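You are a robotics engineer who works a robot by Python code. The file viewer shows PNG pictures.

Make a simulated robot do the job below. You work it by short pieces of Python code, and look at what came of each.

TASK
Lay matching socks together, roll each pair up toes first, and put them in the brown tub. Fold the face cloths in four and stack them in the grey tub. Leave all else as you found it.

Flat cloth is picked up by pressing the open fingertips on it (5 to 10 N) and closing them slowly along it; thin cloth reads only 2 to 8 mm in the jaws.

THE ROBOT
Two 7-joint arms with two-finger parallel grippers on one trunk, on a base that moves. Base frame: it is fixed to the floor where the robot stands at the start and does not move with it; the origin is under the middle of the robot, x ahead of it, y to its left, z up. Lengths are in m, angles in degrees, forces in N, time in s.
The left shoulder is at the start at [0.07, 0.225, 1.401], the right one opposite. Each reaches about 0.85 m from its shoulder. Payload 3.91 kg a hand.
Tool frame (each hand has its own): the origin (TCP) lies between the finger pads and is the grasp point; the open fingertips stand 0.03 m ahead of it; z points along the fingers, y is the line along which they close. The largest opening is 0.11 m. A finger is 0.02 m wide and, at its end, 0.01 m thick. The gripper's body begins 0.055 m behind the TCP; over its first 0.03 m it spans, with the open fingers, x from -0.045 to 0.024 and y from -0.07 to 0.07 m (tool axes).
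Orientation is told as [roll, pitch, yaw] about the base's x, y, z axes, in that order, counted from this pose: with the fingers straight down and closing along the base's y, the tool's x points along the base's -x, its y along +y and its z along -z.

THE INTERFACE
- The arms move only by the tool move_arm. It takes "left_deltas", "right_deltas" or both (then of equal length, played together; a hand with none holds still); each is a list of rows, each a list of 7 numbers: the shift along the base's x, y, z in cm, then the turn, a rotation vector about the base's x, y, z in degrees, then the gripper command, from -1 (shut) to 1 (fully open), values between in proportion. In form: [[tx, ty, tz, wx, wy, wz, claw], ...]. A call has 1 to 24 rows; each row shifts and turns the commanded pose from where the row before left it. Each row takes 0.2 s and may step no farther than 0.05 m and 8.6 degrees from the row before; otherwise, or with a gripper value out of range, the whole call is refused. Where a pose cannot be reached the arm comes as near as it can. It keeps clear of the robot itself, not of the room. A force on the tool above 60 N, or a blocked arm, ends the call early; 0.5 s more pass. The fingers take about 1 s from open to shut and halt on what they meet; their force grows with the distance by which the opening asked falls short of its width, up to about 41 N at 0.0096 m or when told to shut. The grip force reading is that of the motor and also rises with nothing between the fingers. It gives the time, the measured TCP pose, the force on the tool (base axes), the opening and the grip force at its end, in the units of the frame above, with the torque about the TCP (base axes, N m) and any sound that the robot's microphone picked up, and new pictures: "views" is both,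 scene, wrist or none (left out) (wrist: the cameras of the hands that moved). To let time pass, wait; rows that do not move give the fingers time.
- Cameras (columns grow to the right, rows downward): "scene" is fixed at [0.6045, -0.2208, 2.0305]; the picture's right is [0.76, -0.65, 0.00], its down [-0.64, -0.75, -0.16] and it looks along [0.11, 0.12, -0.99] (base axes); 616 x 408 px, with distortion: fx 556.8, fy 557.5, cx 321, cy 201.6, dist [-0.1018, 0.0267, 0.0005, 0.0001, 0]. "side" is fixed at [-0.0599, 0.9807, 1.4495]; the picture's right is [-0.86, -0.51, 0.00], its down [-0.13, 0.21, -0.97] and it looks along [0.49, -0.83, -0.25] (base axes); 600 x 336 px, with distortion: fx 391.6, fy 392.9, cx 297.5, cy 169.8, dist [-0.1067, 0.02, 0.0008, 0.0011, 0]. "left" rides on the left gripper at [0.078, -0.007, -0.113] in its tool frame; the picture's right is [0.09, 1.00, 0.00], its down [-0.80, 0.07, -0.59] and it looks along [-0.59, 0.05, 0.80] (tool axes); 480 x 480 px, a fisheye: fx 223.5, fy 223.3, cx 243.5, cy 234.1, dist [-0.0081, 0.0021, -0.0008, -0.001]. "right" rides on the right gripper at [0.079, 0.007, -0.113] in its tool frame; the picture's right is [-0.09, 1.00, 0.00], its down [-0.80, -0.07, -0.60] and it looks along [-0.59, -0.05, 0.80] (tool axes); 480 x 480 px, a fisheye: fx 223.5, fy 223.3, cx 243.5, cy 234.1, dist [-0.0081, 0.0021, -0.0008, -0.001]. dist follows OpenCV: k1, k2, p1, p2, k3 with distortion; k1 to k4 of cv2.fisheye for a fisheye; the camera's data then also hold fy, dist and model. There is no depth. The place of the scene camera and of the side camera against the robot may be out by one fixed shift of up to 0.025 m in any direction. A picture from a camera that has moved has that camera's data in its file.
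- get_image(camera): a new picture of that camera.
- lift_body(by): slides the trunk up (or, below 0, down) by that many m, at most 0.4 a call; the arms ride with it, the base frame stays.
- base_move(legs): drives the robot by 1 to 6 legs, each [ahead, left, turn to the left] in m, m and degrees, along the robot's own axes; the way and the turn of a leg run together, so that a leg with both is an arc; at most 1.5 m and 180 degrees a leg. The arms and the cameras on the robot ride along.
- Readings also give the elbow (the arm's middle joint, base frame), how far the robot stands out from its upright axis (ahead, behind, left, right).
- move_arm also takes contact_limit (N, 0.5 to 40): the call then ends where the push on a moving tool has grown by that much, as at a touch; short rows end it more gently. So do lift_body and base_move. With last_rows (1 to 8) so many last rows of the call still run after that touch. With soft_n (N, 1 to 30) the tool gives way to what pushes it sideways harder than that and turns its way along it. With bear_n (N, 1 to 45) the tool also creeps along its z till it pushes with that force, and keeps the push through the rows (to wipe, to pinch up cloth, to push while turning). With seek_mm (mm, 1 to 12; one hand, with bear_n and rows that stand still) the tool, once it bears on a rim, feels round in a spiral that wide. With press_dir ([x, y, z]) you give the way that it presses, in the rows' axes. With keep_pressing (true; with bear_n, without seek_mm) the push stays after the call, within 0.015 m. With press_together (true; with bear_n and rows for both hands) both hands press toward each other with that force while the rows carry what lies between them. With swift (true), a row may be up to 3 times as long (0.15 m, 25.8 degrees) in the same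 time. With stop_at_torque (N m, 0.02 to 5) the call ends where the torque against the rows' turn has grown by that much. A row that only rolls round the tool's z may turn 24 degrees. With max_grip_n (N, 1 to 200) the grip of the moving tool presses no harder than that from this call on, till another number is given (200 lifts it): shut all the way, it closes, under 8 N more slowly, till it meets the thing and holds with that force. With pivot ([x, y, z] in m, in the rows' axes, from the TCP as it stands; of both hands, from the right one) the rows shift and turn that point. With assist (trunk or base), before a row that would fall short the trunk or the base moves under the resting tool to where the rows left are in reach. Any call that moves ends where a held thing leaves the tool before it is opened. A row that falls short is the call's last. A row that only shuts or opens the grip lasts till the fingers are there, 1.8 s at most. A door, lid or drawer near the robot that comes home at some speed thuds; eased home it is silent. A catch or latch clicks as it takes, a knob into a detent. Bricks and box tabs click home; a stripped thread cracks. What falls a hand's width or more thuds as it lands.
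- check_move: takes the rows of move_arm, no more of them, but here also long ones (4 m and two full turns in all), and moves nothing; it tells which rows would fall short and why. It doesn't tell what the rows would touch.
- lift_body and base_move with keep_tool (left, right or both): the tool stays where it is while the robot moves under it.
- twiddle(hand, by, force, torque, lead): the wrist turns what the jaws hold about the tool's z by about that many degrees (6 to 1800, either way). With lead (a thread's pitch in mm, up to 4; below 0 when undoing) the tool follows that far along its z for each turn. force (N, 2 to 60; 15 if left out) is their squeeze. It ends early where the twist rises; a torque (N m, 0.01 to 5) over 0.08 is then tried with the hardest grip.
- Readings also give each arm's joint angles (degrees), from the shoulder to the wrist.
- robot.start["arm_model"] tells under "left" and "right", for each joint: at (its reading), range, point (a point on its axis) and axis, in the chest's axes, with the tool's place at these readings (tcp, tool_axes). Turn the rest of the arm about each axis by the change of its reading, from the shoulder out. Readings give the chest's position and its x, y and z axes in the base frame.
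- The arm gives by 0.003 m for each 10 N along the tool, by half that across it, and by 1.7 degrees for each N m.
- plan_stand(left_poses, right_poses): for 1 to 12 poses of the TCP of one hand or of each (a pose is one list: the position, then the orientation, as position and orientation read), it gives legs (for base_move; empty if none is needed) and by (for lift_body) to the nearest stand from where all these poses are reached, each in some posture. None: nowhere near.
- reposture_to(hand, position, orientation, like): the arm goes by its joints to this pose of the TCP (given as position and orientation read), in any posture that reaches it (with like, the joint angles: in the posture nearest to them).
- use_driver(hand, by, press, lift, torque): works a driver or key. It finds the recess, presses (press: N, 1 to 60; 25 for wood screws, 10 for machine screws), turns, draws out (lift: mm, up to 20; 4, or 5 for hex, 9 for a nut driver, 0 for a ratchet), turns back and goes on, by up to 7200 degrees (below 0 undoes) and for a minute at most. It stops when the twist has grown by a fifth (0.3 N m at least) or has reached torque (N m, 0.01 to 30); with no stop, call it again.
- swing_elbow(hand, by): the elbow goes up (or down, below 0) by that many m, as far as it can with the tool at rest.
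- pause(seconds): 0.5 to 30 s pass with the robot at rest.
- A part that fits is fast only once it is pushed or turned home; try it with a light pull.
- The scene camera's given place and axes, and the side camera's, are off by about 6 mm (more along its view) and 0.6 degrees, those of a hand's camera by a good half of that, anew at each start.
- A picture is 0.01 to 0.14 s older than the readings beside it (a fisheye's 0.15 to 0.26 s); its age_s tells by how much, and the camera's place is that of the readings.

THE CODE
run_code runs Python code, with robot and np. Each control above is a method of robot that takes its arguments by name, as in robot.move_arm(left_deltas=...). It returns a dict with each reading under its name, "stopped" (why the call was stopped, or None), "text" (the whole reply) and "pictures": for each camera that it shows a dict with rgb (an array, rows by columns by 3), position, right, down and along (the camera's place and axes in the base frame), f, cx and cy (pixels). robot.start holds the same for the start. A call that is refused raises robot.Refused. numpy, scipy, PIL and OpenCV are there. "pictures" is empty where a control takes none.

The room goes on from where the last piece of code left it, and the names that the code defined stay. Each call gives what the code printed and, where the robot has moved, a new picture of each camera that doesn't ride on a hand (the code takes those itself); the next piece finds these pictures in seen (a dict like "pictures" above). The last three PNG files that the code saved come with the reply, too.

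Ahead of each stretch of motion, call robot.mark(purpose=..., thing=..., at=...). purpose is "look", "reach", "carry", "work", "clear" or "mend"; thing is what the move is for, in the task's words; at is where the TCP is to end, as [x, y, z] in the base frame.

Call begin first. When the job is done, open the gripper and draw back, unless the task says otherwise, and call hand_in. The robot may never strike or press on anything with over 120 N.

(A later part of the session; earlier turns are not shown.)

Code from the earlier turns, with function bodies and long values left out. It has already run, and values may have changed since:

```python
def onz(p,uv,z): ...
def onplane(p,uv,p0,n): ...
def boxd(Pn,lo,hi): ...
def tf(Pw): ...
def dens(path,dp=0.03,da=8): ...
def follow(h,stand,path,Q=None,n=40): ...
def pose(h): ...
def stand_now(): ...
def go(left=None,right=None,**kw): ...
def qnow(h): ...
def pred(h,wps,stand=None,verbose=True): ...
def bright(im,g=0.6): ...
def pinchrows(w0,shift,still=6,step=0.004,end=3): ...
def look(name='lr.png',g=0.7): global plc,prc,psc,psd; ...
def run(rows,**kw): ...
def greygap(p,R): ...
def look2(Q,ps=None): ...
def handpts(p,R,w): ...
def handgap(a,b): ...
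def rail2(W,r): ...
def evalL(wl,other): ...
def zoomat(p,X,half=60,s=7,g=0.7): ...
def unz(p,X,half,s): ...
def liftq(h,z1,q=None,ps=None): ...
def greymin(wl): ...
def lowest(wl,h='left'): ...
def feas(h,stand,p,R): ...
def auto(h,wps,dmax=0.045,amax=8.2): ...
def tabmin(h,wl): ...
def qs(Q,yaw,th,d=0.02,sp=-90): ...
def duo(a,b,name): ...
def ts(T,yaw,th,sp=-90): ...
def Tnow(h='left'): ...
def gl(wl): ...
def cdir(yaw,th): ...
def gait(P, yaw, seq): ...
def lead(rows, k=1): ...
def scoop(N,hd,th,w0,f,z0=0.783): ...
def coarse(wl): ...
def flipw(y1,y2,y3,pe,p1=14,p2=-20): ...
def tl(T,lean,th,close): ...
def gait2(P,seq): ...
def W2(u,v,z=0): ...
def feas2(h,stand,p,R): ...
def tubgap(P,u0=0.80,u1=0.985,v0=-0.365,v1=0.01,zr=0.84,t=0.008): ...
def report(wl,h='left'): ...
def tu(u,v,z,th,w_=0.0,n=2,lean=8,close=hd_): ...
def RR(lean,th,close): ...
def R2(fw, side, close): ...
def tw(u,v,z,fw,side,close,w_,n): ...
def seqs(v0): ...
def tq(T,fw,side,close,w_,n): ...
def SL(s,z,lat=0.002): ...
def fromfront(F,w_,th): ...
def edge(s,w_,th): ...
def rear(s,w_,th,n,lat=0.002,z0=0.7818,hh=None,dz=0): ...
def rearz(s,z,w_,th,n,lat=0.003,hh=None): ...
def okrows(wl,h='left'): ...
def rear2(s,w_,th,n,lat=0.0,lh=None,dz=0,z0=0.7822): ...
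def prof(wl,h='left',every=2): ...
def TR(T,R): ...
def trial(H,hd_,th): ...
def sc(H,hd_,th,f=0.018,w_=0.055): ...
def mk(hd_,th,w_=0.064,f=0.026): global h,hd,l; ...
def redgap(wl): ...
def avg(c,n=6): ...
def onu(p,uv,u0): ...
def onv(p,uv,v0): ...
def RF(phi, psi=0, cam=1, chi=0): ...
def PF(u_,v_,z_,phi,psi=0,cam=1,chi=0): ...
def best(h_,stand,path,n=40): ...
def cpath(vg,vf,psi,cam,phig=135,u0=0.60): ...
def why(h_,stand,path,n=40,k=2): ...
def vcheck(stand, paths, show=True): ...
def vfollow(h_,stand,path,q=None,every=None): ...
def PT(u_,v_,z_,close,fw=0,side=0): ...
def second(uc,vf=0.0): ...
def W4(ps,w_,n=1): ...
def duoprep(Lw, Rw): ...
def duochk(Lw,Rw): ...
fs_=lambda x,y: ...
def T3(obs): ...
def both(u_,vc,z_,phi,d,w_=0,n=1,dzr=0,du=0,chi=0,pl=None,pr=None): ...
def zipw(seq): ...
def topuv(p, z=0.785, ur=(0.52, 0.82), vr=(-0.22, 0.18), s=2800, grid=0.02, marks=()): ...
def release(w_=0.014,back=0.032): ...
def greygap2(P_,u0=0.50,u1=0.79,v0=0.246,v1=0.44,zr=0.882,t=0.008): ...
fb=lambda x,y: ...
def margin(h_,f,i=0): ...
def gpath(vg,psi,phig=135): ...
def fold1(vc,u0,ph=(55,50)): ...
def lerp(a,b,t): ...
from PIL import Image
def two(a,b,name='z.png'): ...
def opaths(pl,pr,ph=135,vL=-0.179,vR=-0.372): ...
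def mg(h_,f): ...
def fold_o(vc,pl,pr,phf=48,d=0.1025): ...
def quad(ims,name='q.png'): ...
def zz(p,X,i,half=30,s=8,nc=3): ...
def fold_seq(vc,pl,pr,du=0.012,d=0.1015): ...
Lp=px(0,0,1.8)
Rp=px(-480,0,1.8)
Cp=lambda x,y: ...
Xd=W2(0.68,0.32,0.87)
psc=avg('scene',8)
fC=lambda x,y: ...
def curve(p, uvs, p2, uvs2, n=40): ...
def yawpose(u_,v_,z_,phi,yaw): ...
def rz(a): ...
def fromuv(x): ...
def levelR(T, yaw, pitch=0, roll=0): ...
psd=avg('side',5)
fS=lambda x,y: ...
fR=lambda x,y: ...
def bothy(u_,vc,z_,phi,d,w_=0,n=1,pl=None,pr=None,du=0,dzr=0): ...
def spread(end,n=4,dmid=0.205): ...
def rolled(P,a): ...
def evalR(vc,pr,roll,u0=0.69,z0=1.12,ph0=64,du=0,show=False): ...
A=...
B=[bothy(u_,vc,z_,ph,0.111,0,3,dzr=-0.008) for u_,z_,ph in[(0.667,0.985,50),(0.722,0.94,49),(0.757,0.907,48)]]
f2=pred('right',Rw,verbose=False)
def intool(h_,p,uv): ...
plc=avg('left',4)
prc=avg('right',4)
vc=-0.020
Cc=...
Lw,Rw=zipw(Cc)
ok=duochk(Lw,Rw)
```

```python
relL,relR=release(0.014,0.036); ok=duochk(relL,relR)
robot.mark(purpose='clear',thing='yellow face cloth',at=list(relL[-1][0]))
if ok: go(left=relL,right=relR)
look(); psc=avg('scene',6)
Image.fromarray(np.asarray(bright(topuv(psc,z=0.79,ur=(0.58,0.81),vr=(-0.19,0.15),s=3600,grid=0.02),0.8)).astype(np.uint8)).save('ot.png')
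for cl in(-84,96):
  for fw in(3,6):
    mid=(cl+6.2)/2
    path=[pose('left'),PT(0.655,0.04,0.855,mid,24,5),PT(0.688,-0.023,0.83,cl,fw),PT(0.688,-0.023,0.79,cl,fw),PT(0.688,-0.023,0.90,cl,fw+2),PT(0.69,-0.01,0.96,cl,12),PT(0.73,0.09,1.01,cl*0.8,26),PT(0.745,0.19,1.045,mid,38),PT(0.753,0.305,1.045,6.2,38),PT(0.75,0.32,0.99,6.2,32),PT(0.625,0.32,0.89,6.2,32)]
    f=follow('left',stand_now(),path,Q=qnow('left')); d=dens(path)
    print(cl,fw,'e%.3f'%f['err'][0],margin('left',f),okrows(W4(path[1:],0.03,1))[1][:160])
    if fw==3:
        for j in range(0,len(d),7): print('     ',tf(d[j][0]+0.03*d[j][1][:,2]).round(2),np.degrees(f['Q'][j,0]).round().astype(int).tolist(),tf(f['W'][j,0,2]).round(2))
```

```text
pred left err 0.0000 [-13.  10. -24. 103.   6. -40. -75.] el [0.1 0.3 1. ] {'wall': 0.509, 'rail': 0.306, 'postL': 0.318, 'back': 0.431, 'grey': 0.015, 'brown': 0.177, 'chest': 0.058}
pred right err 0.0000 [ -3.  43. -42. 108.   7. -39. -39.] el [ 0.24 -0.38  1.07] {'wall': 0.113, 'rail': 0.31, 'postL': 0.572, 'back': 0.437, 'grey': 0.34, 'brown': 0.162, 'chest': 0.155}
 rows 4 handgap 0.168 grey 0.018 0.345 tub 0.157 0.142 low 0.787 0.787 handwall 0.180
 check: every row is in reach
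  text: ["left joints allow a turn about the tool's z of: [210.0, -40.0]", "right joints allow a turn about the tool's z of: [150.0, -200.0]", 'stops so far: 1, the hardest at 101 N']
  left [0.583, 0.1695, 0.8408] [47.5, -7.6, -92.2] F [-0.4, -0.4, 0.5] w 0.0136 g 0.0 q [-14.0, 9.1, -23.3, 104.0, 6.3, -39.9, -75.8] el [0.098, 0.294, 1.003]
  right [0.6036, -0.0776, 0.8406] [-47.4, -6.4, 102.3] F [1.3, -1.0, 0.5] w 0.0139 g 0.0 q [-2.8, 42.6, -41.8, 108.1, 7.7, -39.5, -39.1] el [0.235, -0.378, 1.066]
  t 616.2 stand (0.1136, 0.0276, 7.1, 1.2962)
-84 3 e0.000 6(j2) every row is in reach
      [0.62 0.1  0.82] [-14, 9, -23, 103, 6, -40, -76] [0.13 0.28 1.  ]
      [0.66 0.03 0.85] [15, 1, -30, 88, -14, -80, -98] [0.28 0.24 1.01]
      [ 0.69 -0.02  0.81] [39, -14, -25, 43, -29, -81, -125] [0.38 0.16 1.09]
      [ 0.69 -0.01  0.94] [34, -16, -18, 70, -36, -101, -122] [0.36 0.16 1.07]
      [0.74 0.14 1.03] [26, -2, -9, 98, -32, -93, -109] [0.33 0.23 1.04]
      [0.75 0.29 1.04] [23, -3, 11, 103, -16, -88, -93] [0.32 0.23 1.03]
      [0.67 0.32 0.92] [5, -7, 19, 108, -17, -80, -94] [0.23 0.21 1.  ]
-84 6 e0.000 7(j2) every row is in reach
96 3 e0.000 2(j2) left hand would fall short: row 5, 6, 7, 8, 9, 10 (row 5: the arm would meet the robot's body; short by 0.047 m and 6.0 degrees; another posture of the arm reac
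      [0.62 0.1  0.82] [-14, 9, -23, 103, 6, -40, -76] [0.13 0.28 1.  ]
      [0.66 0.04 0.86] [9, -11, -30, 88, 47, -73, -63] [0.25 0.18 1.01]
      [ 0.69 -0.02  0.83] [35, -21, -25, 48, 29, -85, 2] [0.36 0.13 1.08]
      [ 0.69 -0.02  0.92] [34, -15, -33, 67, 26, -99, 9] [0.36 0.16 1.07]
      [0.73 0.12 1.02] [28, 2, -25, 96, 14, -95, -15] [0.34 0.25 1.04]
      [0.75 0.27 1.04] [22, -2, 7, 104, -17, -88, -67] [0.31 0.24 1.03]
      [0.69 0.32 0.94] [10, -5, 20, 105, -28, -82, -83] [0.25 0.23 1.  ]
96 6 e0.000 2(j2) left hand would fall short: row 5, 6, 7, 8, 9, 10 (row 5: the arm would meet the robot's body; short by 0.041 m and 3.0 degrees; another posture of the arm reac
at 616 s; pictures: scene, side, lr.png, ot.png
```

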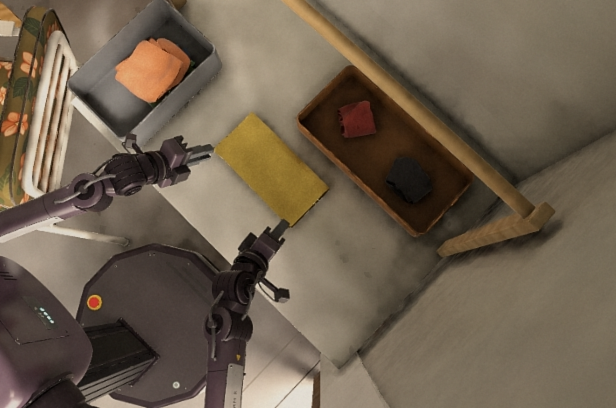

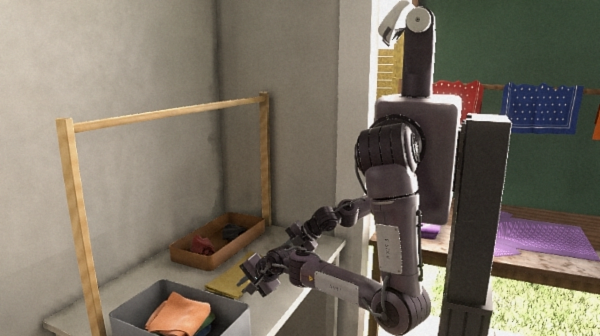

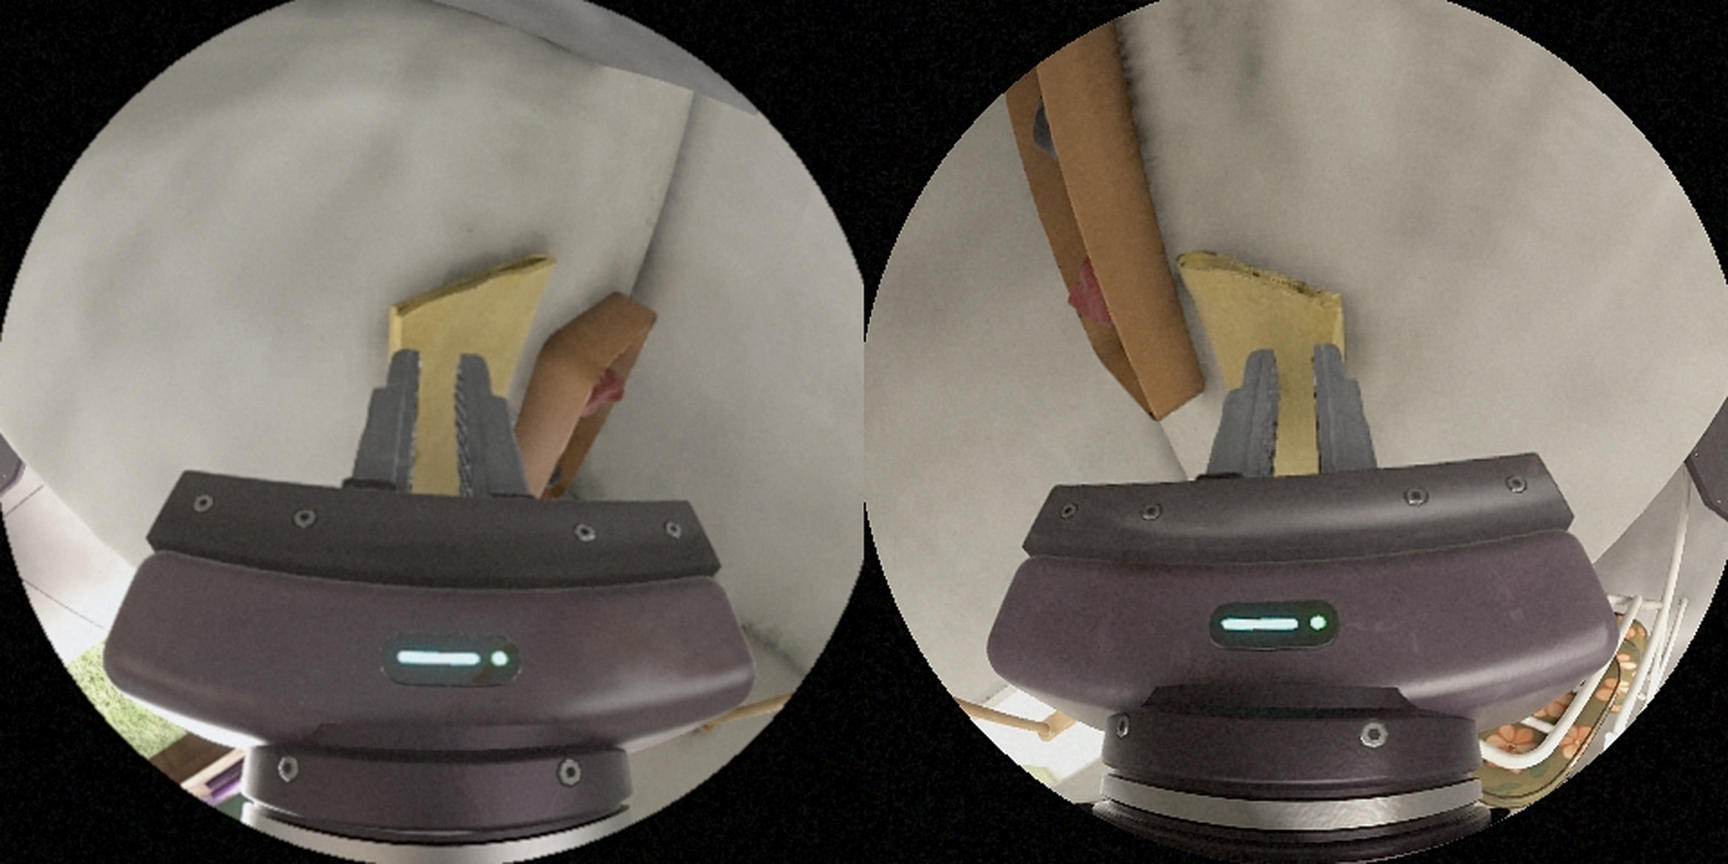

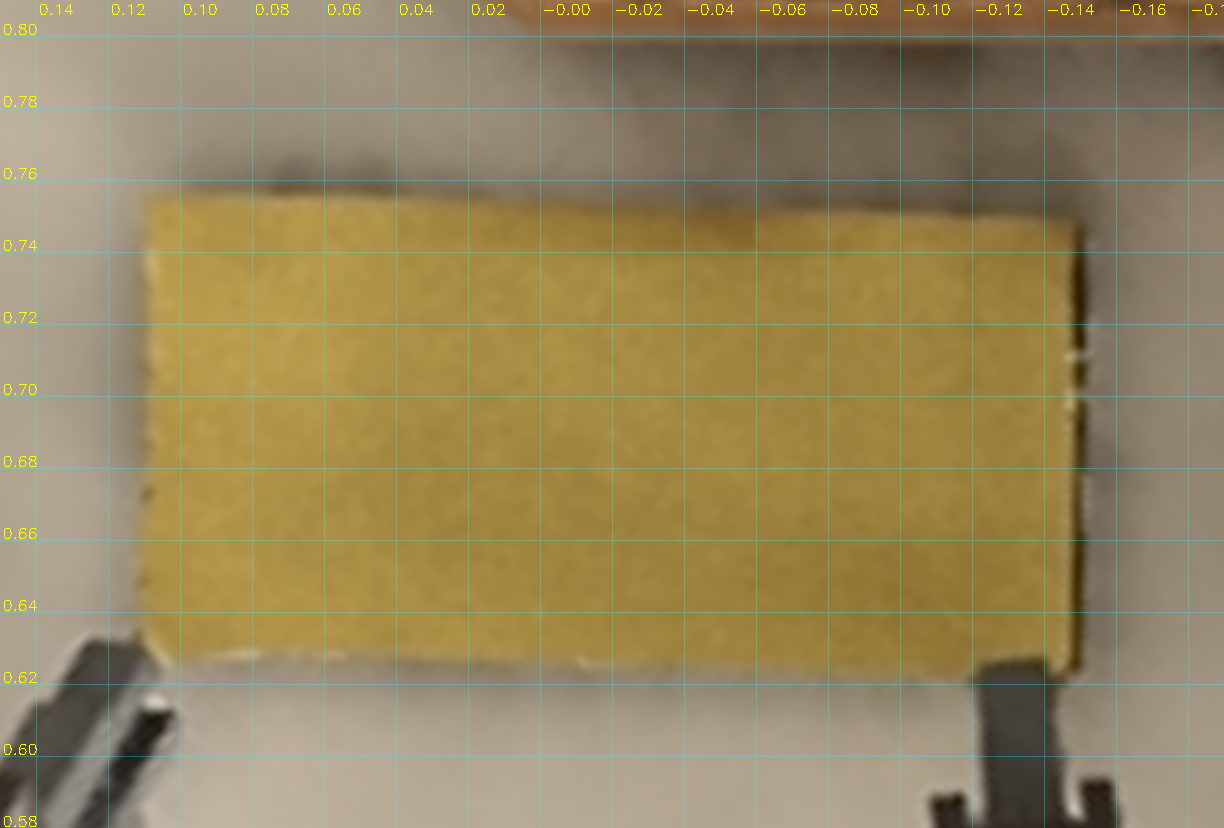

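```python
Lw,Rw=duoprep([(*PT(0.65,0.05,0.855,-38,25,5),0.04,1),(*PT(0.688,-0.021,0.835,-85,4),0.06,1)],[(*PF(0.59,-0.19,0.87,48,2,-1),0.05,1),(*PF(0.58,-0.225,0.90,50,-6,-1),0.08,1)])
ok=duochk(Lw,Rw); f2=pred('right',Rw,verbose=False); print(margin('left',pred('left',Lw,verbose=False)),margin('right',f2))
robot.mark(purpose='reach',thing='yellow face cloth, middle for the second fold',at=list(PT(0.689,-0.021,0.79,-85,3)[0]))
if ok and f2['rc']['wall'][0]>0.06: go(left=Lw,right=Rw)
look()
```

```text
pred left err 0.0000 [  37.  -14.  -24.   50.  -31.  -86. -124.] el [0.35 0.2  1.08] {'wall': 0.342, 'rail': 0.135, 'postL': 0.319, 'back': 0.288, 'grey': 0.018, 'brown': 0.094, 'chest': 0.011}
pred right err 0.0000 [-10.  57. -41. 125.  31. -54. -49.] el [ 0.23 -0.43  1.12] {'wall': 0.109, 'rail': 0.292, 'postL': 0.587, 'back': 0.468, 'grey': 0.344, 'brown': 0.193, 'chest': 0.127}
 rows 13 handgap 0.111 grey 0.020 0.349 tub 0.101 0.173 low 0.806 0.805 handwall 0.132
 check: every row is in reach
9(j2) 19(j4)
  text: ["left joints allow a turn about the tool's z of: [160.0, 0.0]", "right joints allow a turn about the tool's z of: [180.0, -150.0]", 'stops so far: 1, the hardest at 101 N']
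  left [0.6837, 0.0518, 0.8654] [0.3, 4.2, -174.9] F [-0.2, 0.1, 1.8] w 0.0598 g 0.1 q [37.4, -13.1, -23.0, 51.5, -36.7, -85.5, -118.8] el [0.354, 0.208, 1.077]
  right [0.5771, -0.1605, 0.9195] [-50.0, 3.8, 91.9] F [1.3, -1.5, 0.6] w 0.0802 g 0.1 q [-10.0, 56.9, -41.4, 125.8, 30.8, -54.0, -49.2] el [0.222, -0.43, 1.122]
  t 620.0 stand (0.1136, 0.0276, 7.1, 1.2961)
at 620 s; pictures: scene, side, lr.png
```

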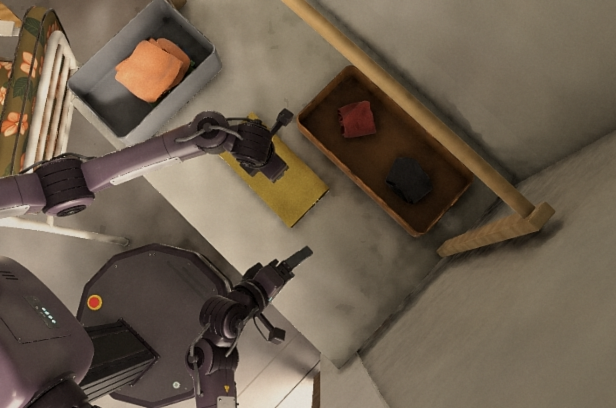

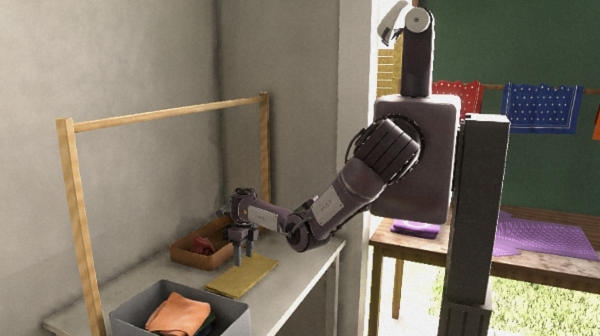

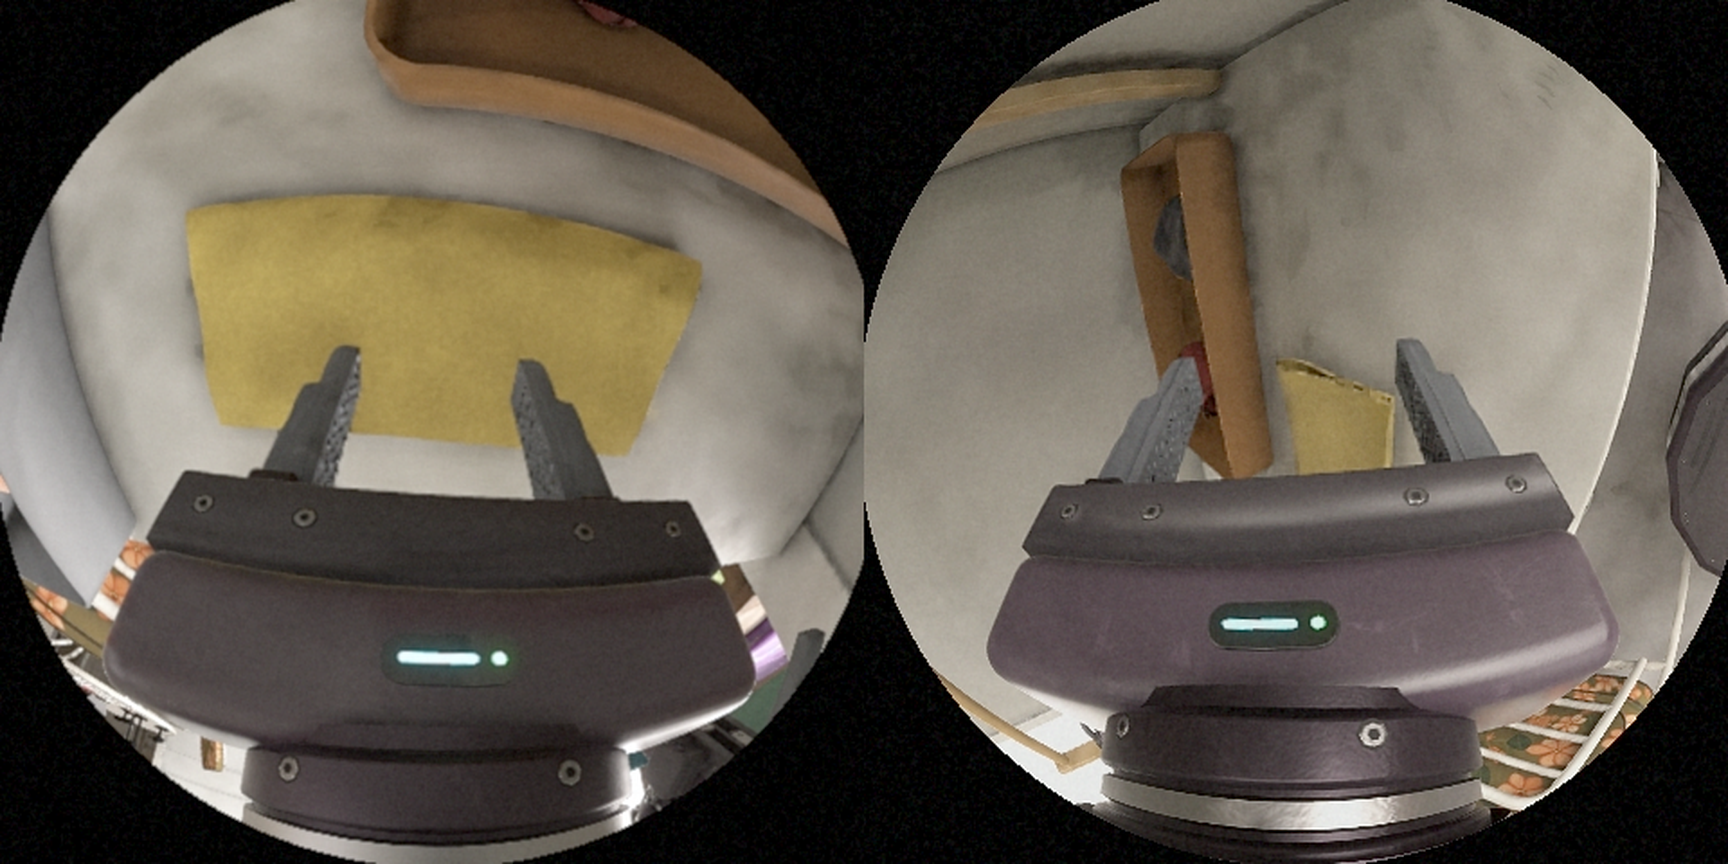

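```python
cs=np.array([tf(onz(plc,Lp(*q_),z_))[0] for q_,z_ in[((187,212),0.793),((702,264),0.793),((628,456),0.788),((222,423),0.788)]]); c_=cs.mean(0); print(cs.round(4),c_)
ax=(cs[1]+cs[2]-cs[0]-cs[3])[:2]; cl=np.degrees(np.arctan2(ax[1],ax[0]))+6.2; print('long axis',cl)
wl=W4([PT(c_[0]-0.001,c_[1],0.793,cl,3)],0.06,3); ok=okrows(wl); print(ok)
if ok[0] and abs(cl+85)<3 and np.hypot(c_[0]-0.689,c_[1]+0.02)<0.006:
    go(left=wl)
    r=run({'left':pinchrows(0.06,[0,0,0],still=4,step=0.007,end=1)},bear_n=7)
print(tf(Tnow('left')))
look()
```

```text
[[ 0.7543  0.1082  0.793 ]
 [ 0.7471 -0.1621  0.793 ]
 [ 0.6158 -0.1552  0.788 ]
 [ 0.6248  0.1081  0.788 ]] [ 0.6855 -0.0253  0.7905]
long axis -85.53958883751699
(True, 'every row is in reach')
[ 0.6875 -0.0225  0.8355]
at 620 s; pictures: scene, side, lr.png
```

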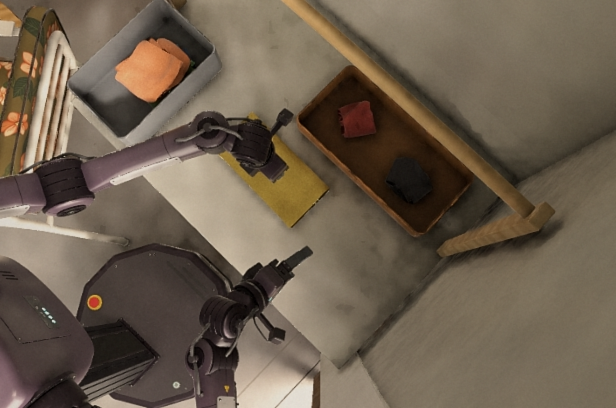

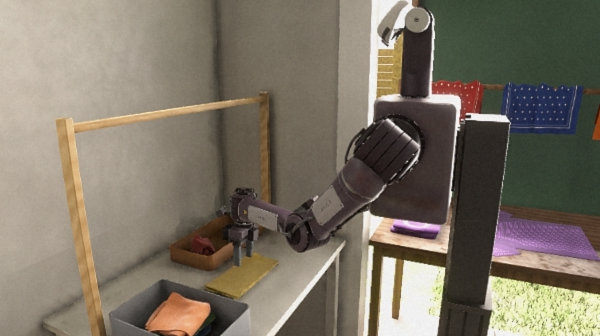

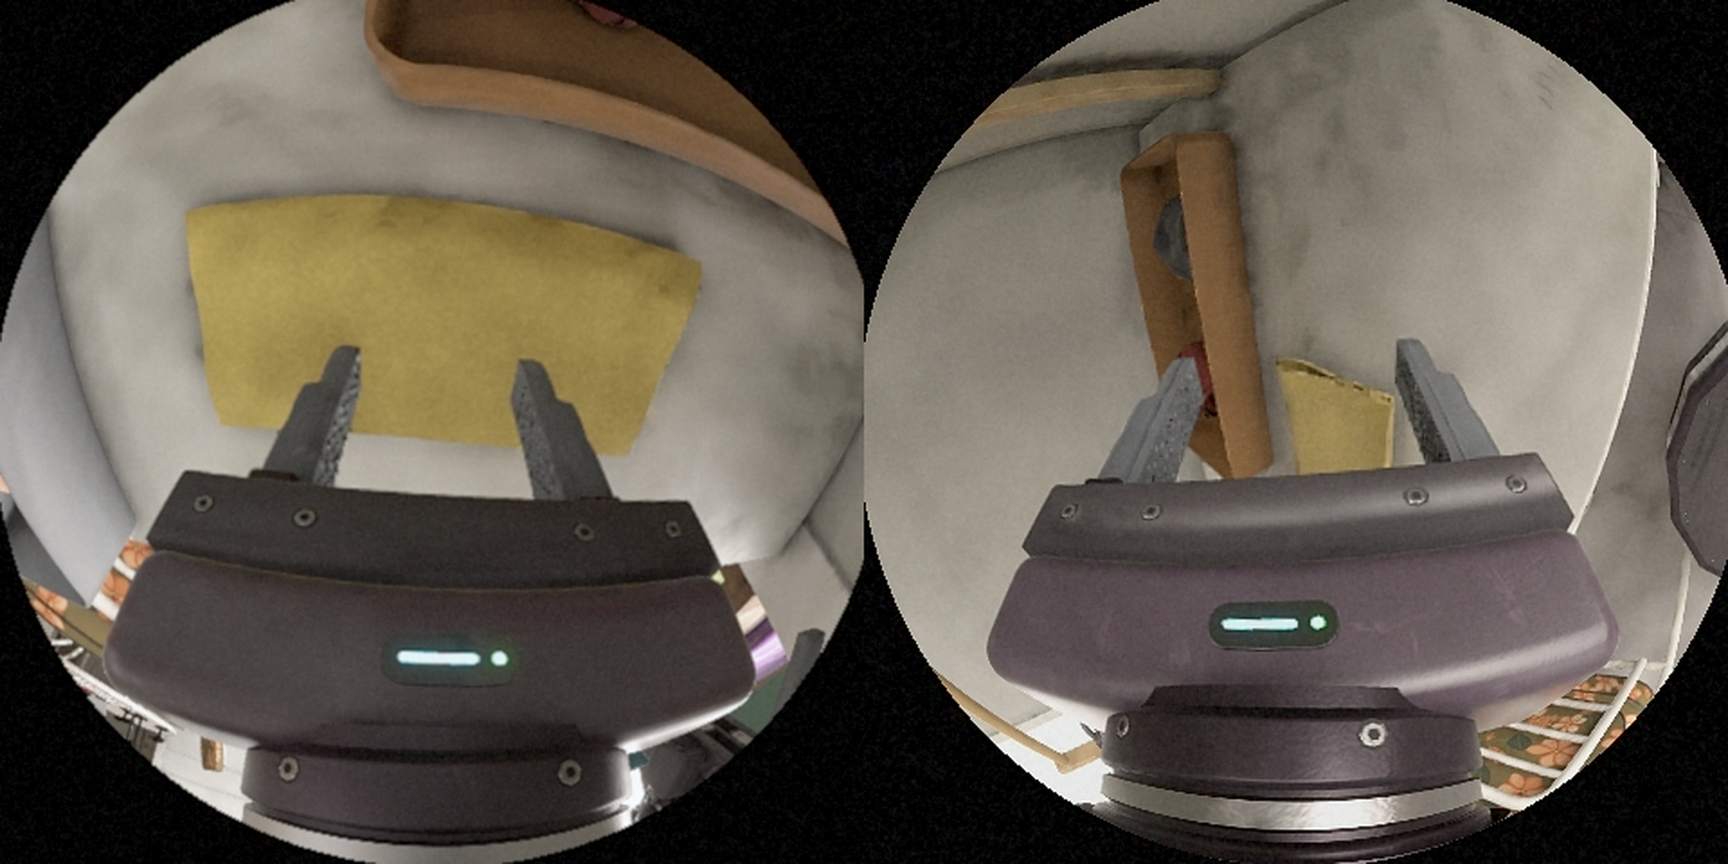

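```python
wl=W4([PT(0.687,-0.022,0.793,-85.3,3)],0.06,3)
go(left=wl)
r=run({'left':pinchrows(0.06,[0,0,0],still=4,step=0.007,end=1)},bear_n=7)
print(tf(Tnow('left')))
look()
```

```text
text: ["left joints allow a turn about the tool's z of: [90.0, -10.0]", 'stops so far: 1, the hardest at 101 N']
  left [0.6841, 0.0521, 0.8228] [-0.3, 2.9, -175.4] F [-0.8, -1.5, 1.2] w 0.0598 g 0.0 q [40.5, -12.9, -27.2, 40.7, -33.1, -77.5, -120.5] el [0.3659, 0.209, 1.087]
  right [0.5773, -0.1604, 0.9194] [-50.0, 3.8, 91.9] F [1.3, -1.6, 0.4] w 0.0802 g 0.0 q [-10.0, 56.9, -41.4, 125.8, 30.9, -54.0, -49.2] el [0.222, -0.43, 1.121]
  t 621.0 stand (0.1136, 0.0276, 7.1, 1.2961)
  text: ["left joints allow a turn about the tool's z of: [80.0, -10.0]", 'stops so far: 1, the hardest at 101 N']
  left [0.6847, 0.0518, 0.8178] [-0.1, 3.1, -175.3] F [-0.5, -1.3, 7.0] w 0.0085 g 40.2 q [41.0, -13.0, -27.8, 39.1, -32.5, -76.0, -120.7] el [0.367, 0.209, 1.089]
  right [0.5769, -0.1604, 0.9195] [-50.0, 3.8, 91.9] F [1.2, -1.5, 0.4] w 0.0802 g 0.1 q [-9.9, 56.9, -41.4, 125.8, 30.7, -54.0, -49.1] el [0.222, -0.43, 1.121]
  t 626.2 stand (0.1136, 0.0276, 7.1, 1.2961)
[ 0.6879 -0.0224  0.7878]
at 626 s; pictures: scene, side, lr.png
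```

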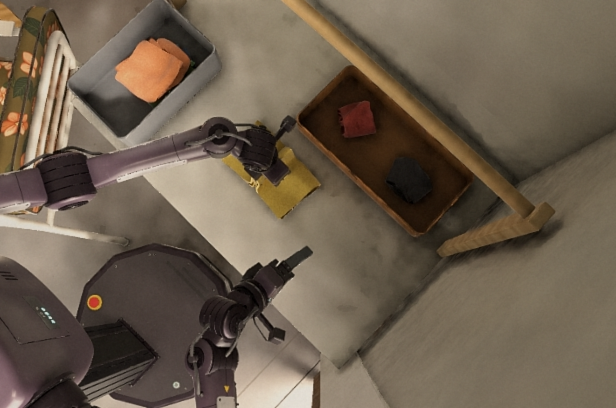

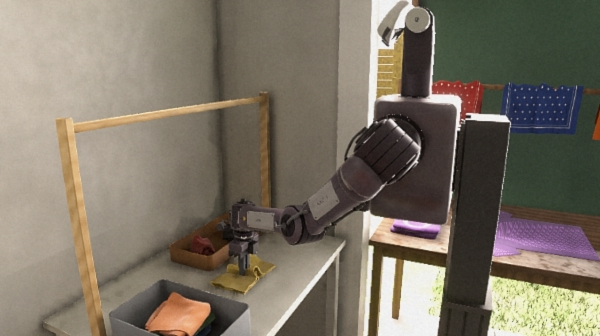

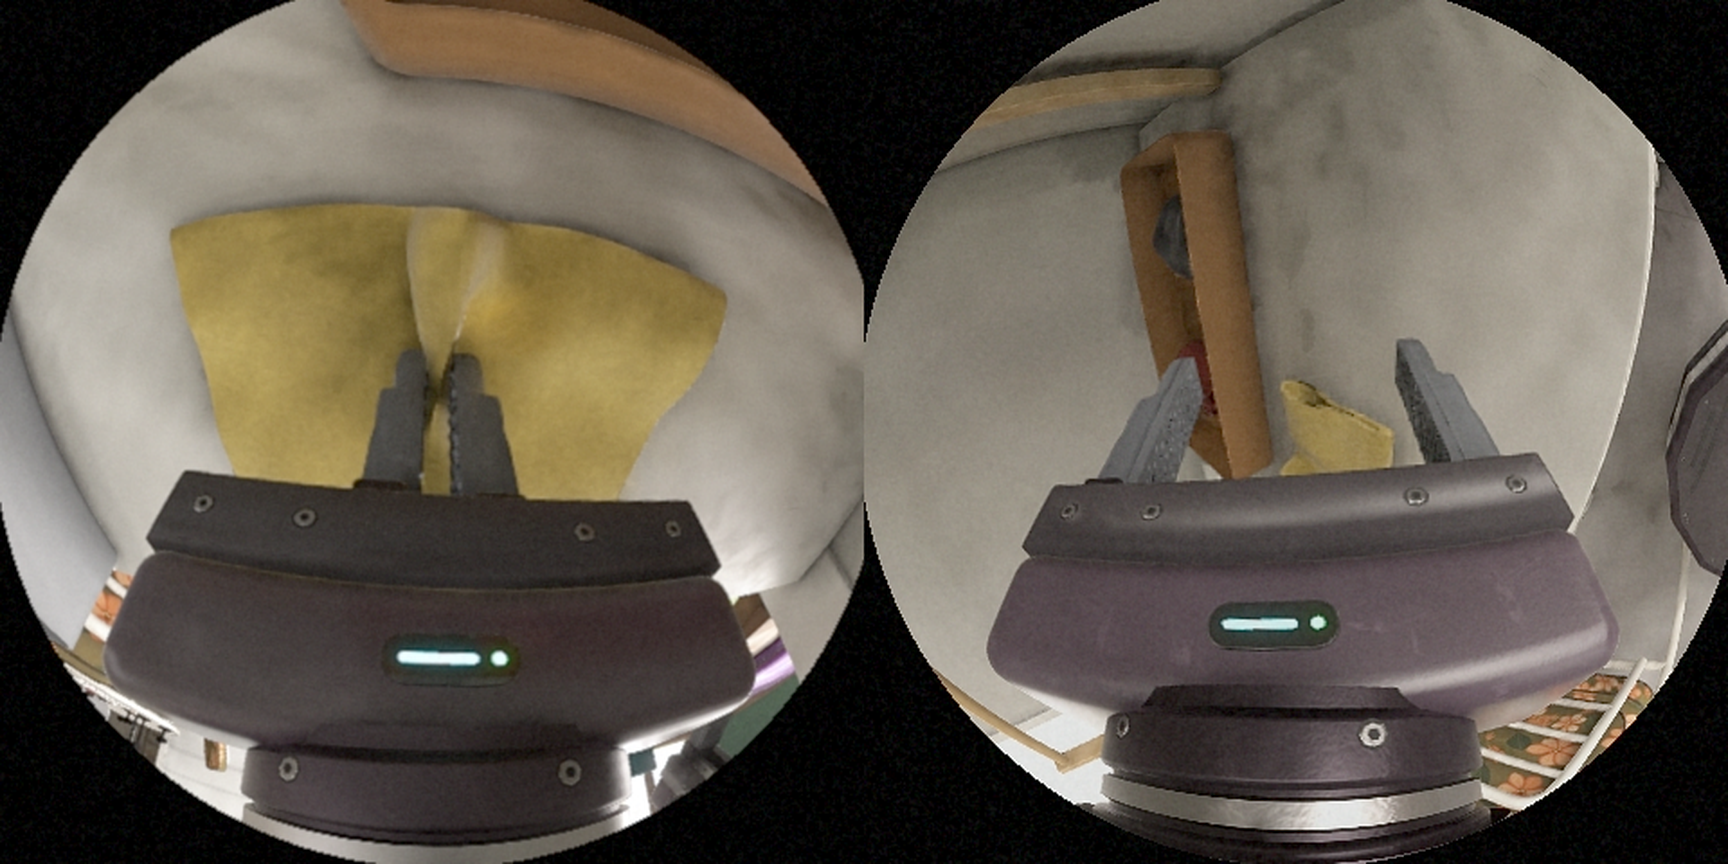

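```python
psc=avg('scene',6); psd=avg('side',6)
two(zoomat(psd,Xd,half=55,s=8),zoomat(psc,Xd,half=55,s=8))
lift=[PT(0.688,-0.022,0.84,-85.3,3),PT(0.688,-0.022,0.90,-85.3,5),PT(0.695,-0.012,0.955,-85,12)]
carry=[PT(0.73,0.085,1.015,-68,25),PT(0.745,0.19,1.05,-36,34),PT(0.75,0.30,1.05,0,34),PT(0.75,0.32,1.015,6.2,30)]
land=[PT(0.745,0.32,0.975,6.2,26),PT(0.70,0.32,0.96,6.2,27),PT(0.625,0.32,0.89,6.2,32),PT(0.60,0.31,0.96,6.2,38)]
print(okrows(W4(lift+carry+land,0,1))); f=follow('left',stand_now(),[pose('left')]+lift+carry+land,Q=qnow('left')); print(margin('left',f),{k:round(float(v[0]),3) for k,v in f['rc'].items()})
```

```text
(False, "left hand would fall short: row 3, 4, 5, 6, 7, 8, 9, 10, 11 (row 3: the arm would meet the robot's body; short by 0.036 m and 5.0 degrees; another posture of the arm reaches the last pose; with assist the robot looks for a place from which the rows are in reach)")
4(j2) {'wall': 0.341, 'rail': 0.033, 'postL': 0.103, 'back': 0.285, 'grey': 0.025, 'brown': 0.079, 'chest': -0.023}
at 626 s; pictures: scene, side, z.png
```

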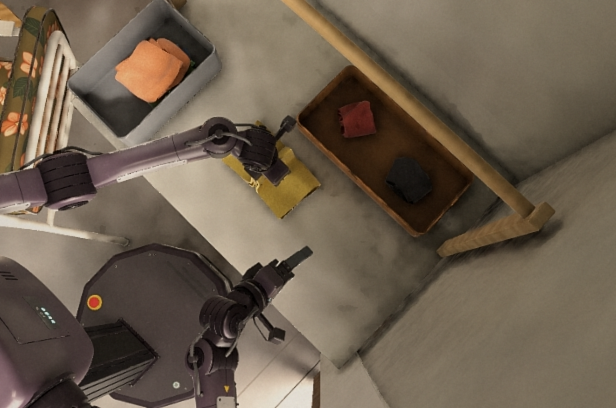

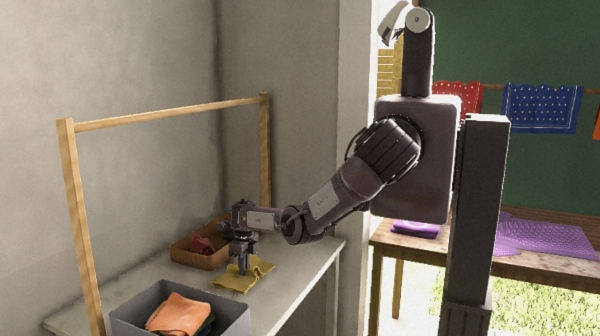

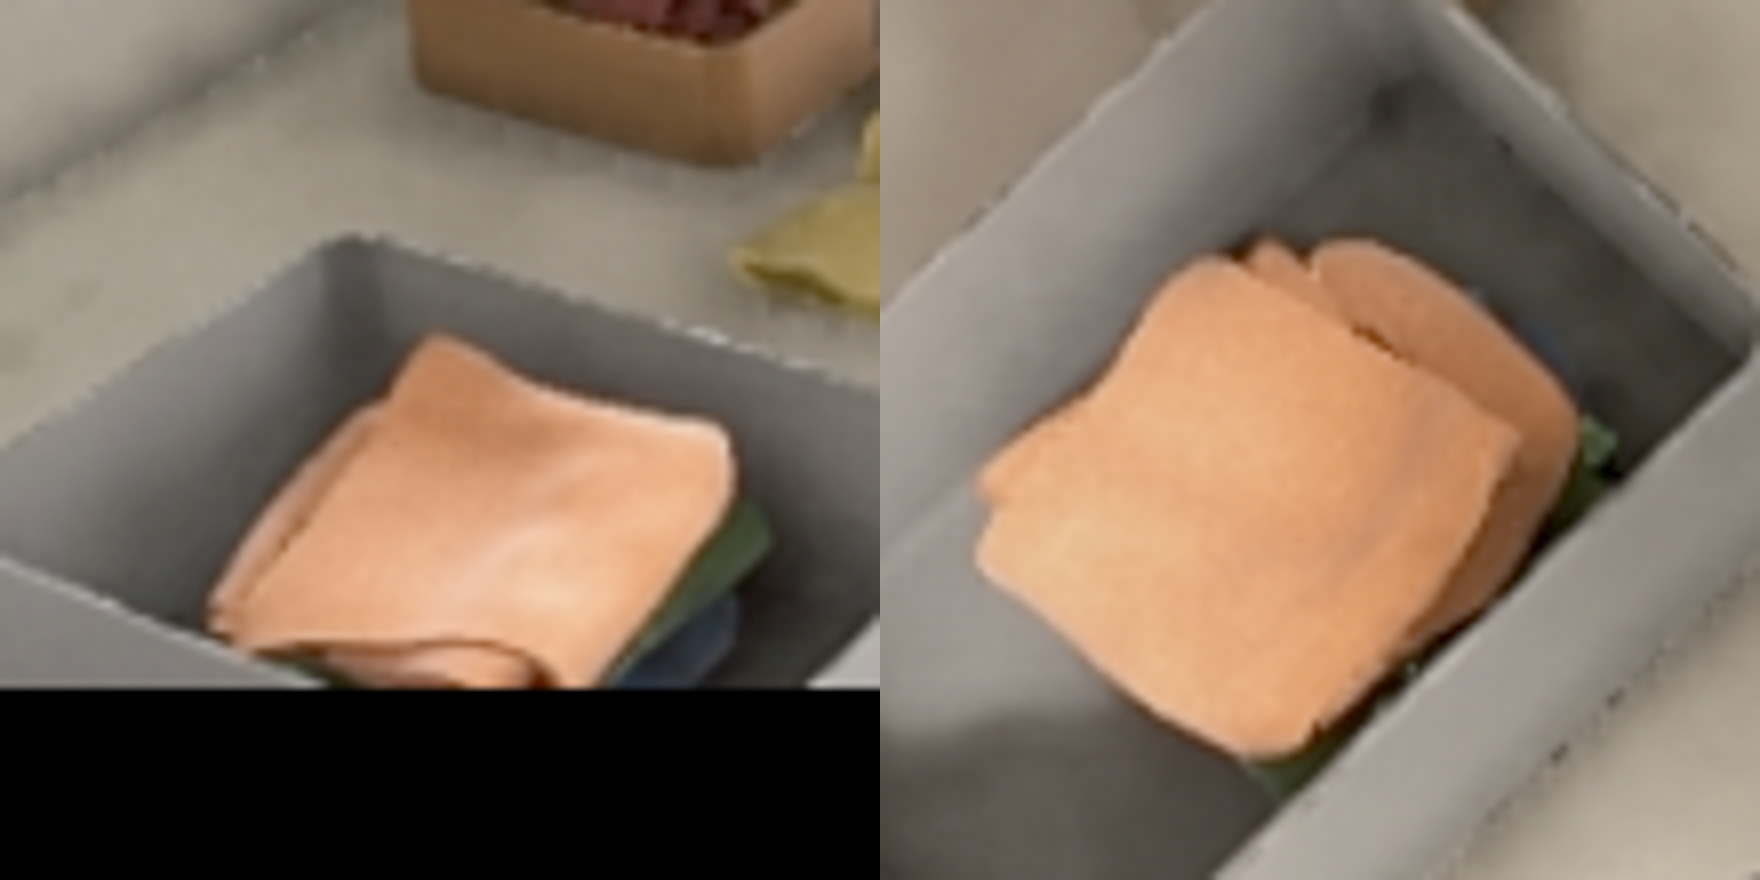

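```python
Sp=unz(psd,Xd,55,8); Cp0=unz(psc,Xd,55,8); Cp=lambda x,y:Cp0(x-880,y)
for n_,a,b in[('far right',(435,335),(1520,432)),('far left',(245,650),(1205,256)),('near right',(728,436),(1295,748)),('near left',(595,680),(978,555))]: print(n_,T3([(psd,Sp(*a)),(psc,Cp(*b))]))
cands={}
for nm,(p2,p3,p4) in dict(
 a=((0.69,-0.02,0.895,-85,7,2),(0.715,0.02,0.95,-82,18,6),(0.74,0.10,1.015,-68,28,6)),
 b=((0.69,-0.02,0.895,-85,7,4),(0.71,0.025,0.95,-85,16,12),(0.735,0.11,1.015,-75,26,12)),
 c=((0.695,-0.018,0.895,-85,9,0),(0.73,0.03,0.95,-85,22,0),(0.75,0.11,1.015,-75,30,0)),
 d=((0.69,-0.02,0.895,-85,7,0),(0.715,0.04,0.945,-85,14,-6),(0.74,0.12,1.015,-75,26,-6)),
 e=((0.69,-0.02,0.895,-85,7,2),(0.715,0.04,0.945,-88,16,4),(0.745,0.13,1.015,-85,28,4))).items():
    lift=[PT(0.688,-0.022,0.84,-85.3,3),PT(*p2),PT(*p3)]
    carry=[PT(*p4),PT(0.752,0.21,1.05,-42,36),PT(0.752,0.30,1.05,-6,36),PT(0.75,0.32,1.02,6.2,32)]
    wl=auto('left',W4(lift+carry,0,1)); n_=sum(w[3] for w in wl)
    f=pred('left',wl,verbose=False); t=okrows(wl)[1]; t2=okrows(W4(lift+carry+land,0,1))[1]
    print(nm,n_,margin('left',f),'chest %.3f'%f['rc']['chest'][0],t[:110],'|',t2[:110]); cands[nm]=(lift,carry)
```

```text
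far right (array([0.7193, 0.278 , 0.876 ]), [array([0.2, 0. ]), array([ 0.1, -0.3])])
far left (array([0.6953, 0.4012, 0.8427]), [array([-1.1, -0.3]), array([-0.1,  1.2])])
near right (array([0.6115, 0.2633, 0.8604]), [array([-0.1, -0. ]), array([-0. ,  0.1])])
near left (array([0.5842, 0.3746, 0.8531]), [array([-2.2, -0.5]), array([-0.4,  2.3])])
a 20 8(j2) chest 0.015 every row is in reach | every row is in reach
b 21 7(j2) chest 0.001 every row is in reach | every row is in reach
c 21 9(j2) chest 0.020 every row is in reach | every row is in reach
d 21 8(j2) chest 0.018 every row is in reach | every row is in reach
e 22 8(j2) chest 0.016 every row is in reach | every row is in reach
at 626 s; pictures: scene, side
```

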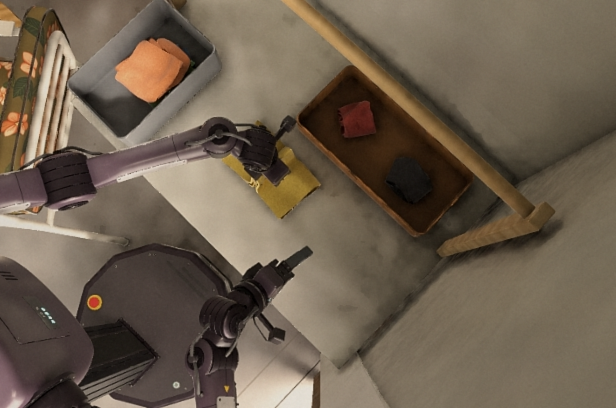

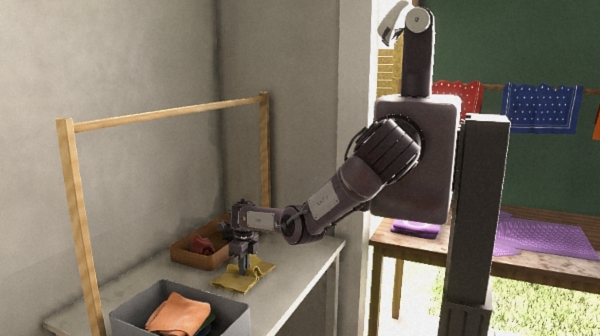

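```python
lift=[PT(0.688,-0.022,0.84,-85.3,3),PT(0.69,-0.02,0.897,-85,7,2),PT(0.712,0.03,0.955,-82,17,4)]
carry=[PT(0.74,0.11,1.018,-68,28,5),PT(0.752,0.21,1.055,-42,36),PT(0.752,0.30,1.055,-6,36),PT(0.75,0.32,1.025,6.2,31)]
wl=W4(lift,0,3); wall_=wl+auto('left',W4(lift+carry,0,1))[3:]; print(sum(w[3] for w in wall_),okrows(wall_))
robot.mark(purpose='carry',thing='yellow face cloth, folded over its middle, to the grey tub',at=list(PT(0.625,0.32,0.89,6.2,32)[0]))
if okrows(wall_)[0]: go(left=wl)
look()
```

```text
23 (True, 'every row is in reach')
  text: ["left joints allow a turn about the tool's z of: [170.0, -210.0]", 'stops so far: 1, the hardest at 101 N']
  left [0.6942, 0.1091, 0.9811] [4.1, 16.6, -171.4] F [0.1, -1.1, 0.3] w 0.0085 g 41.0 q [73.0, 12.8, -74.1, 70.1, -81.0, -30.9, -39.0] el [0.434, 0.341, 1.214]
  right [0.577, -0.16, 0.9192] [-50.0, 3.8, 91.9] F [1.4, -1.2, 0.4] w 0.0802 g 0.0 q [-10.1, 57.1, -41.2, 126.0, 30.6, -54.0, -48.8] el [0.221, -0.431, 1.121]
  t 629.5 stand (0.1136, 0.0276, 7.1, 1.295)
at 632 s; pictures: scene, side, lr.png
```

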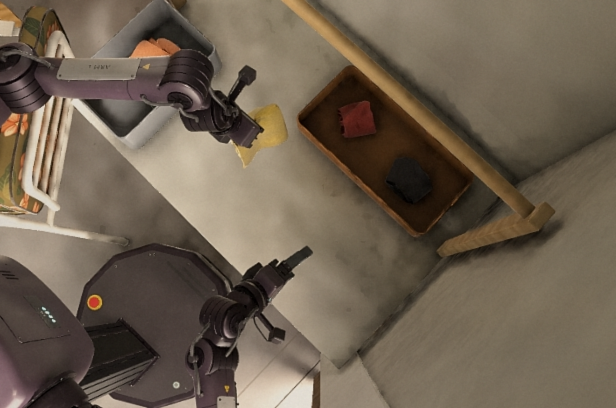

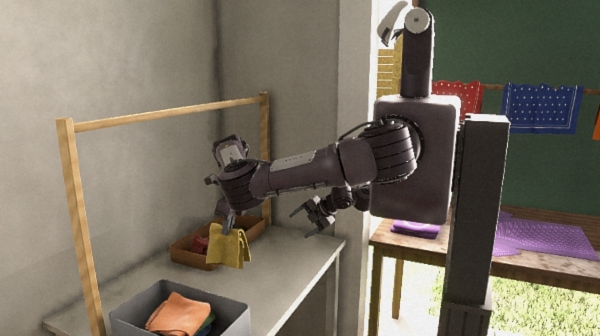

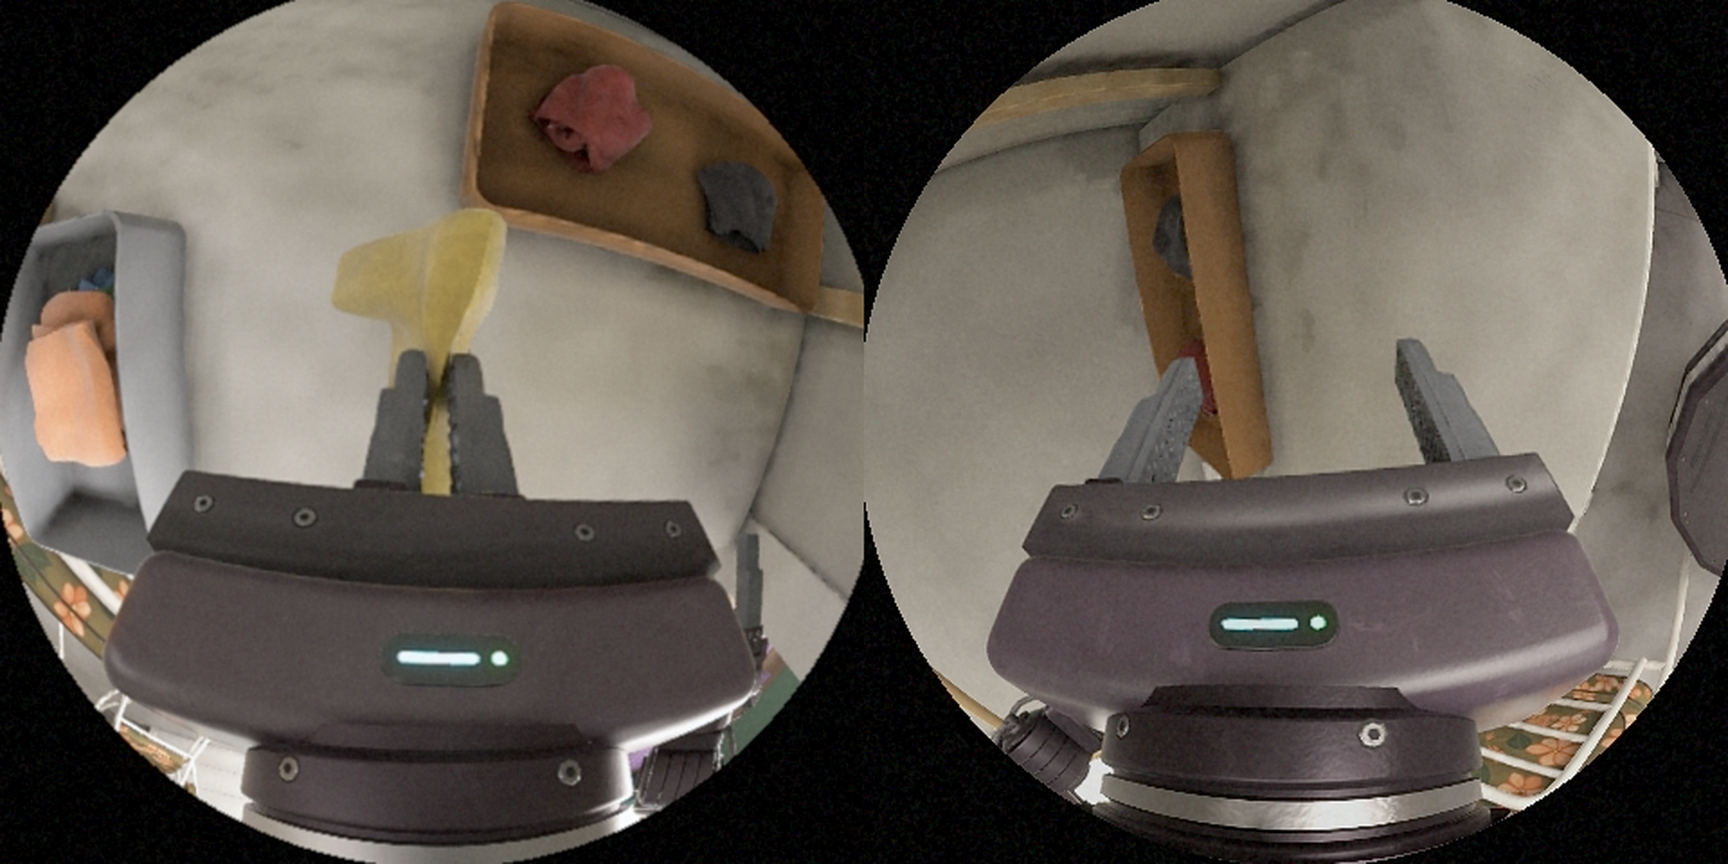

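```python
carry=[PT(0.728,0.11,1.015,-62,20,4),PT(0.738,0.21,1.05,-30,22,2),PT(0.745,0.30,1.05,-2,22),PT(0.748,0.322,1.012,6.2,20)]
wl=auto('left',W4(carry,0,2)); f=pred('left',wl); ok=okrows(wl); print(margin('left',f),ok,okrows(W4(carry+land,0,1)))
if ok[0] and min(f['rc']['rail'][0],f['rc']['postL'][0])>0.03: go(left=wl)
look()
Xc=W2(0.71,0.32,0.91)
two(zoomat(psd,Xc,half=55,s=8),zoomat(psc,Xc,half=55,s=8))
```

```text
pred left err 0.0000 [ 79.  47. -74.  76. -78. -18.  23.] el [0.34 0.49 1.26] {'wall': 0.401, 'rail': 0.021, 'postL': 0.091, 'back': 0.282, 'grey': 0.152, 'brown': 0.163, 'chest': 0.126}
2(j5) (True, 'every row is in reach') (True, 'every row is in reach')
at 632 s; pictures: scene, side, lr.png, z.png
```

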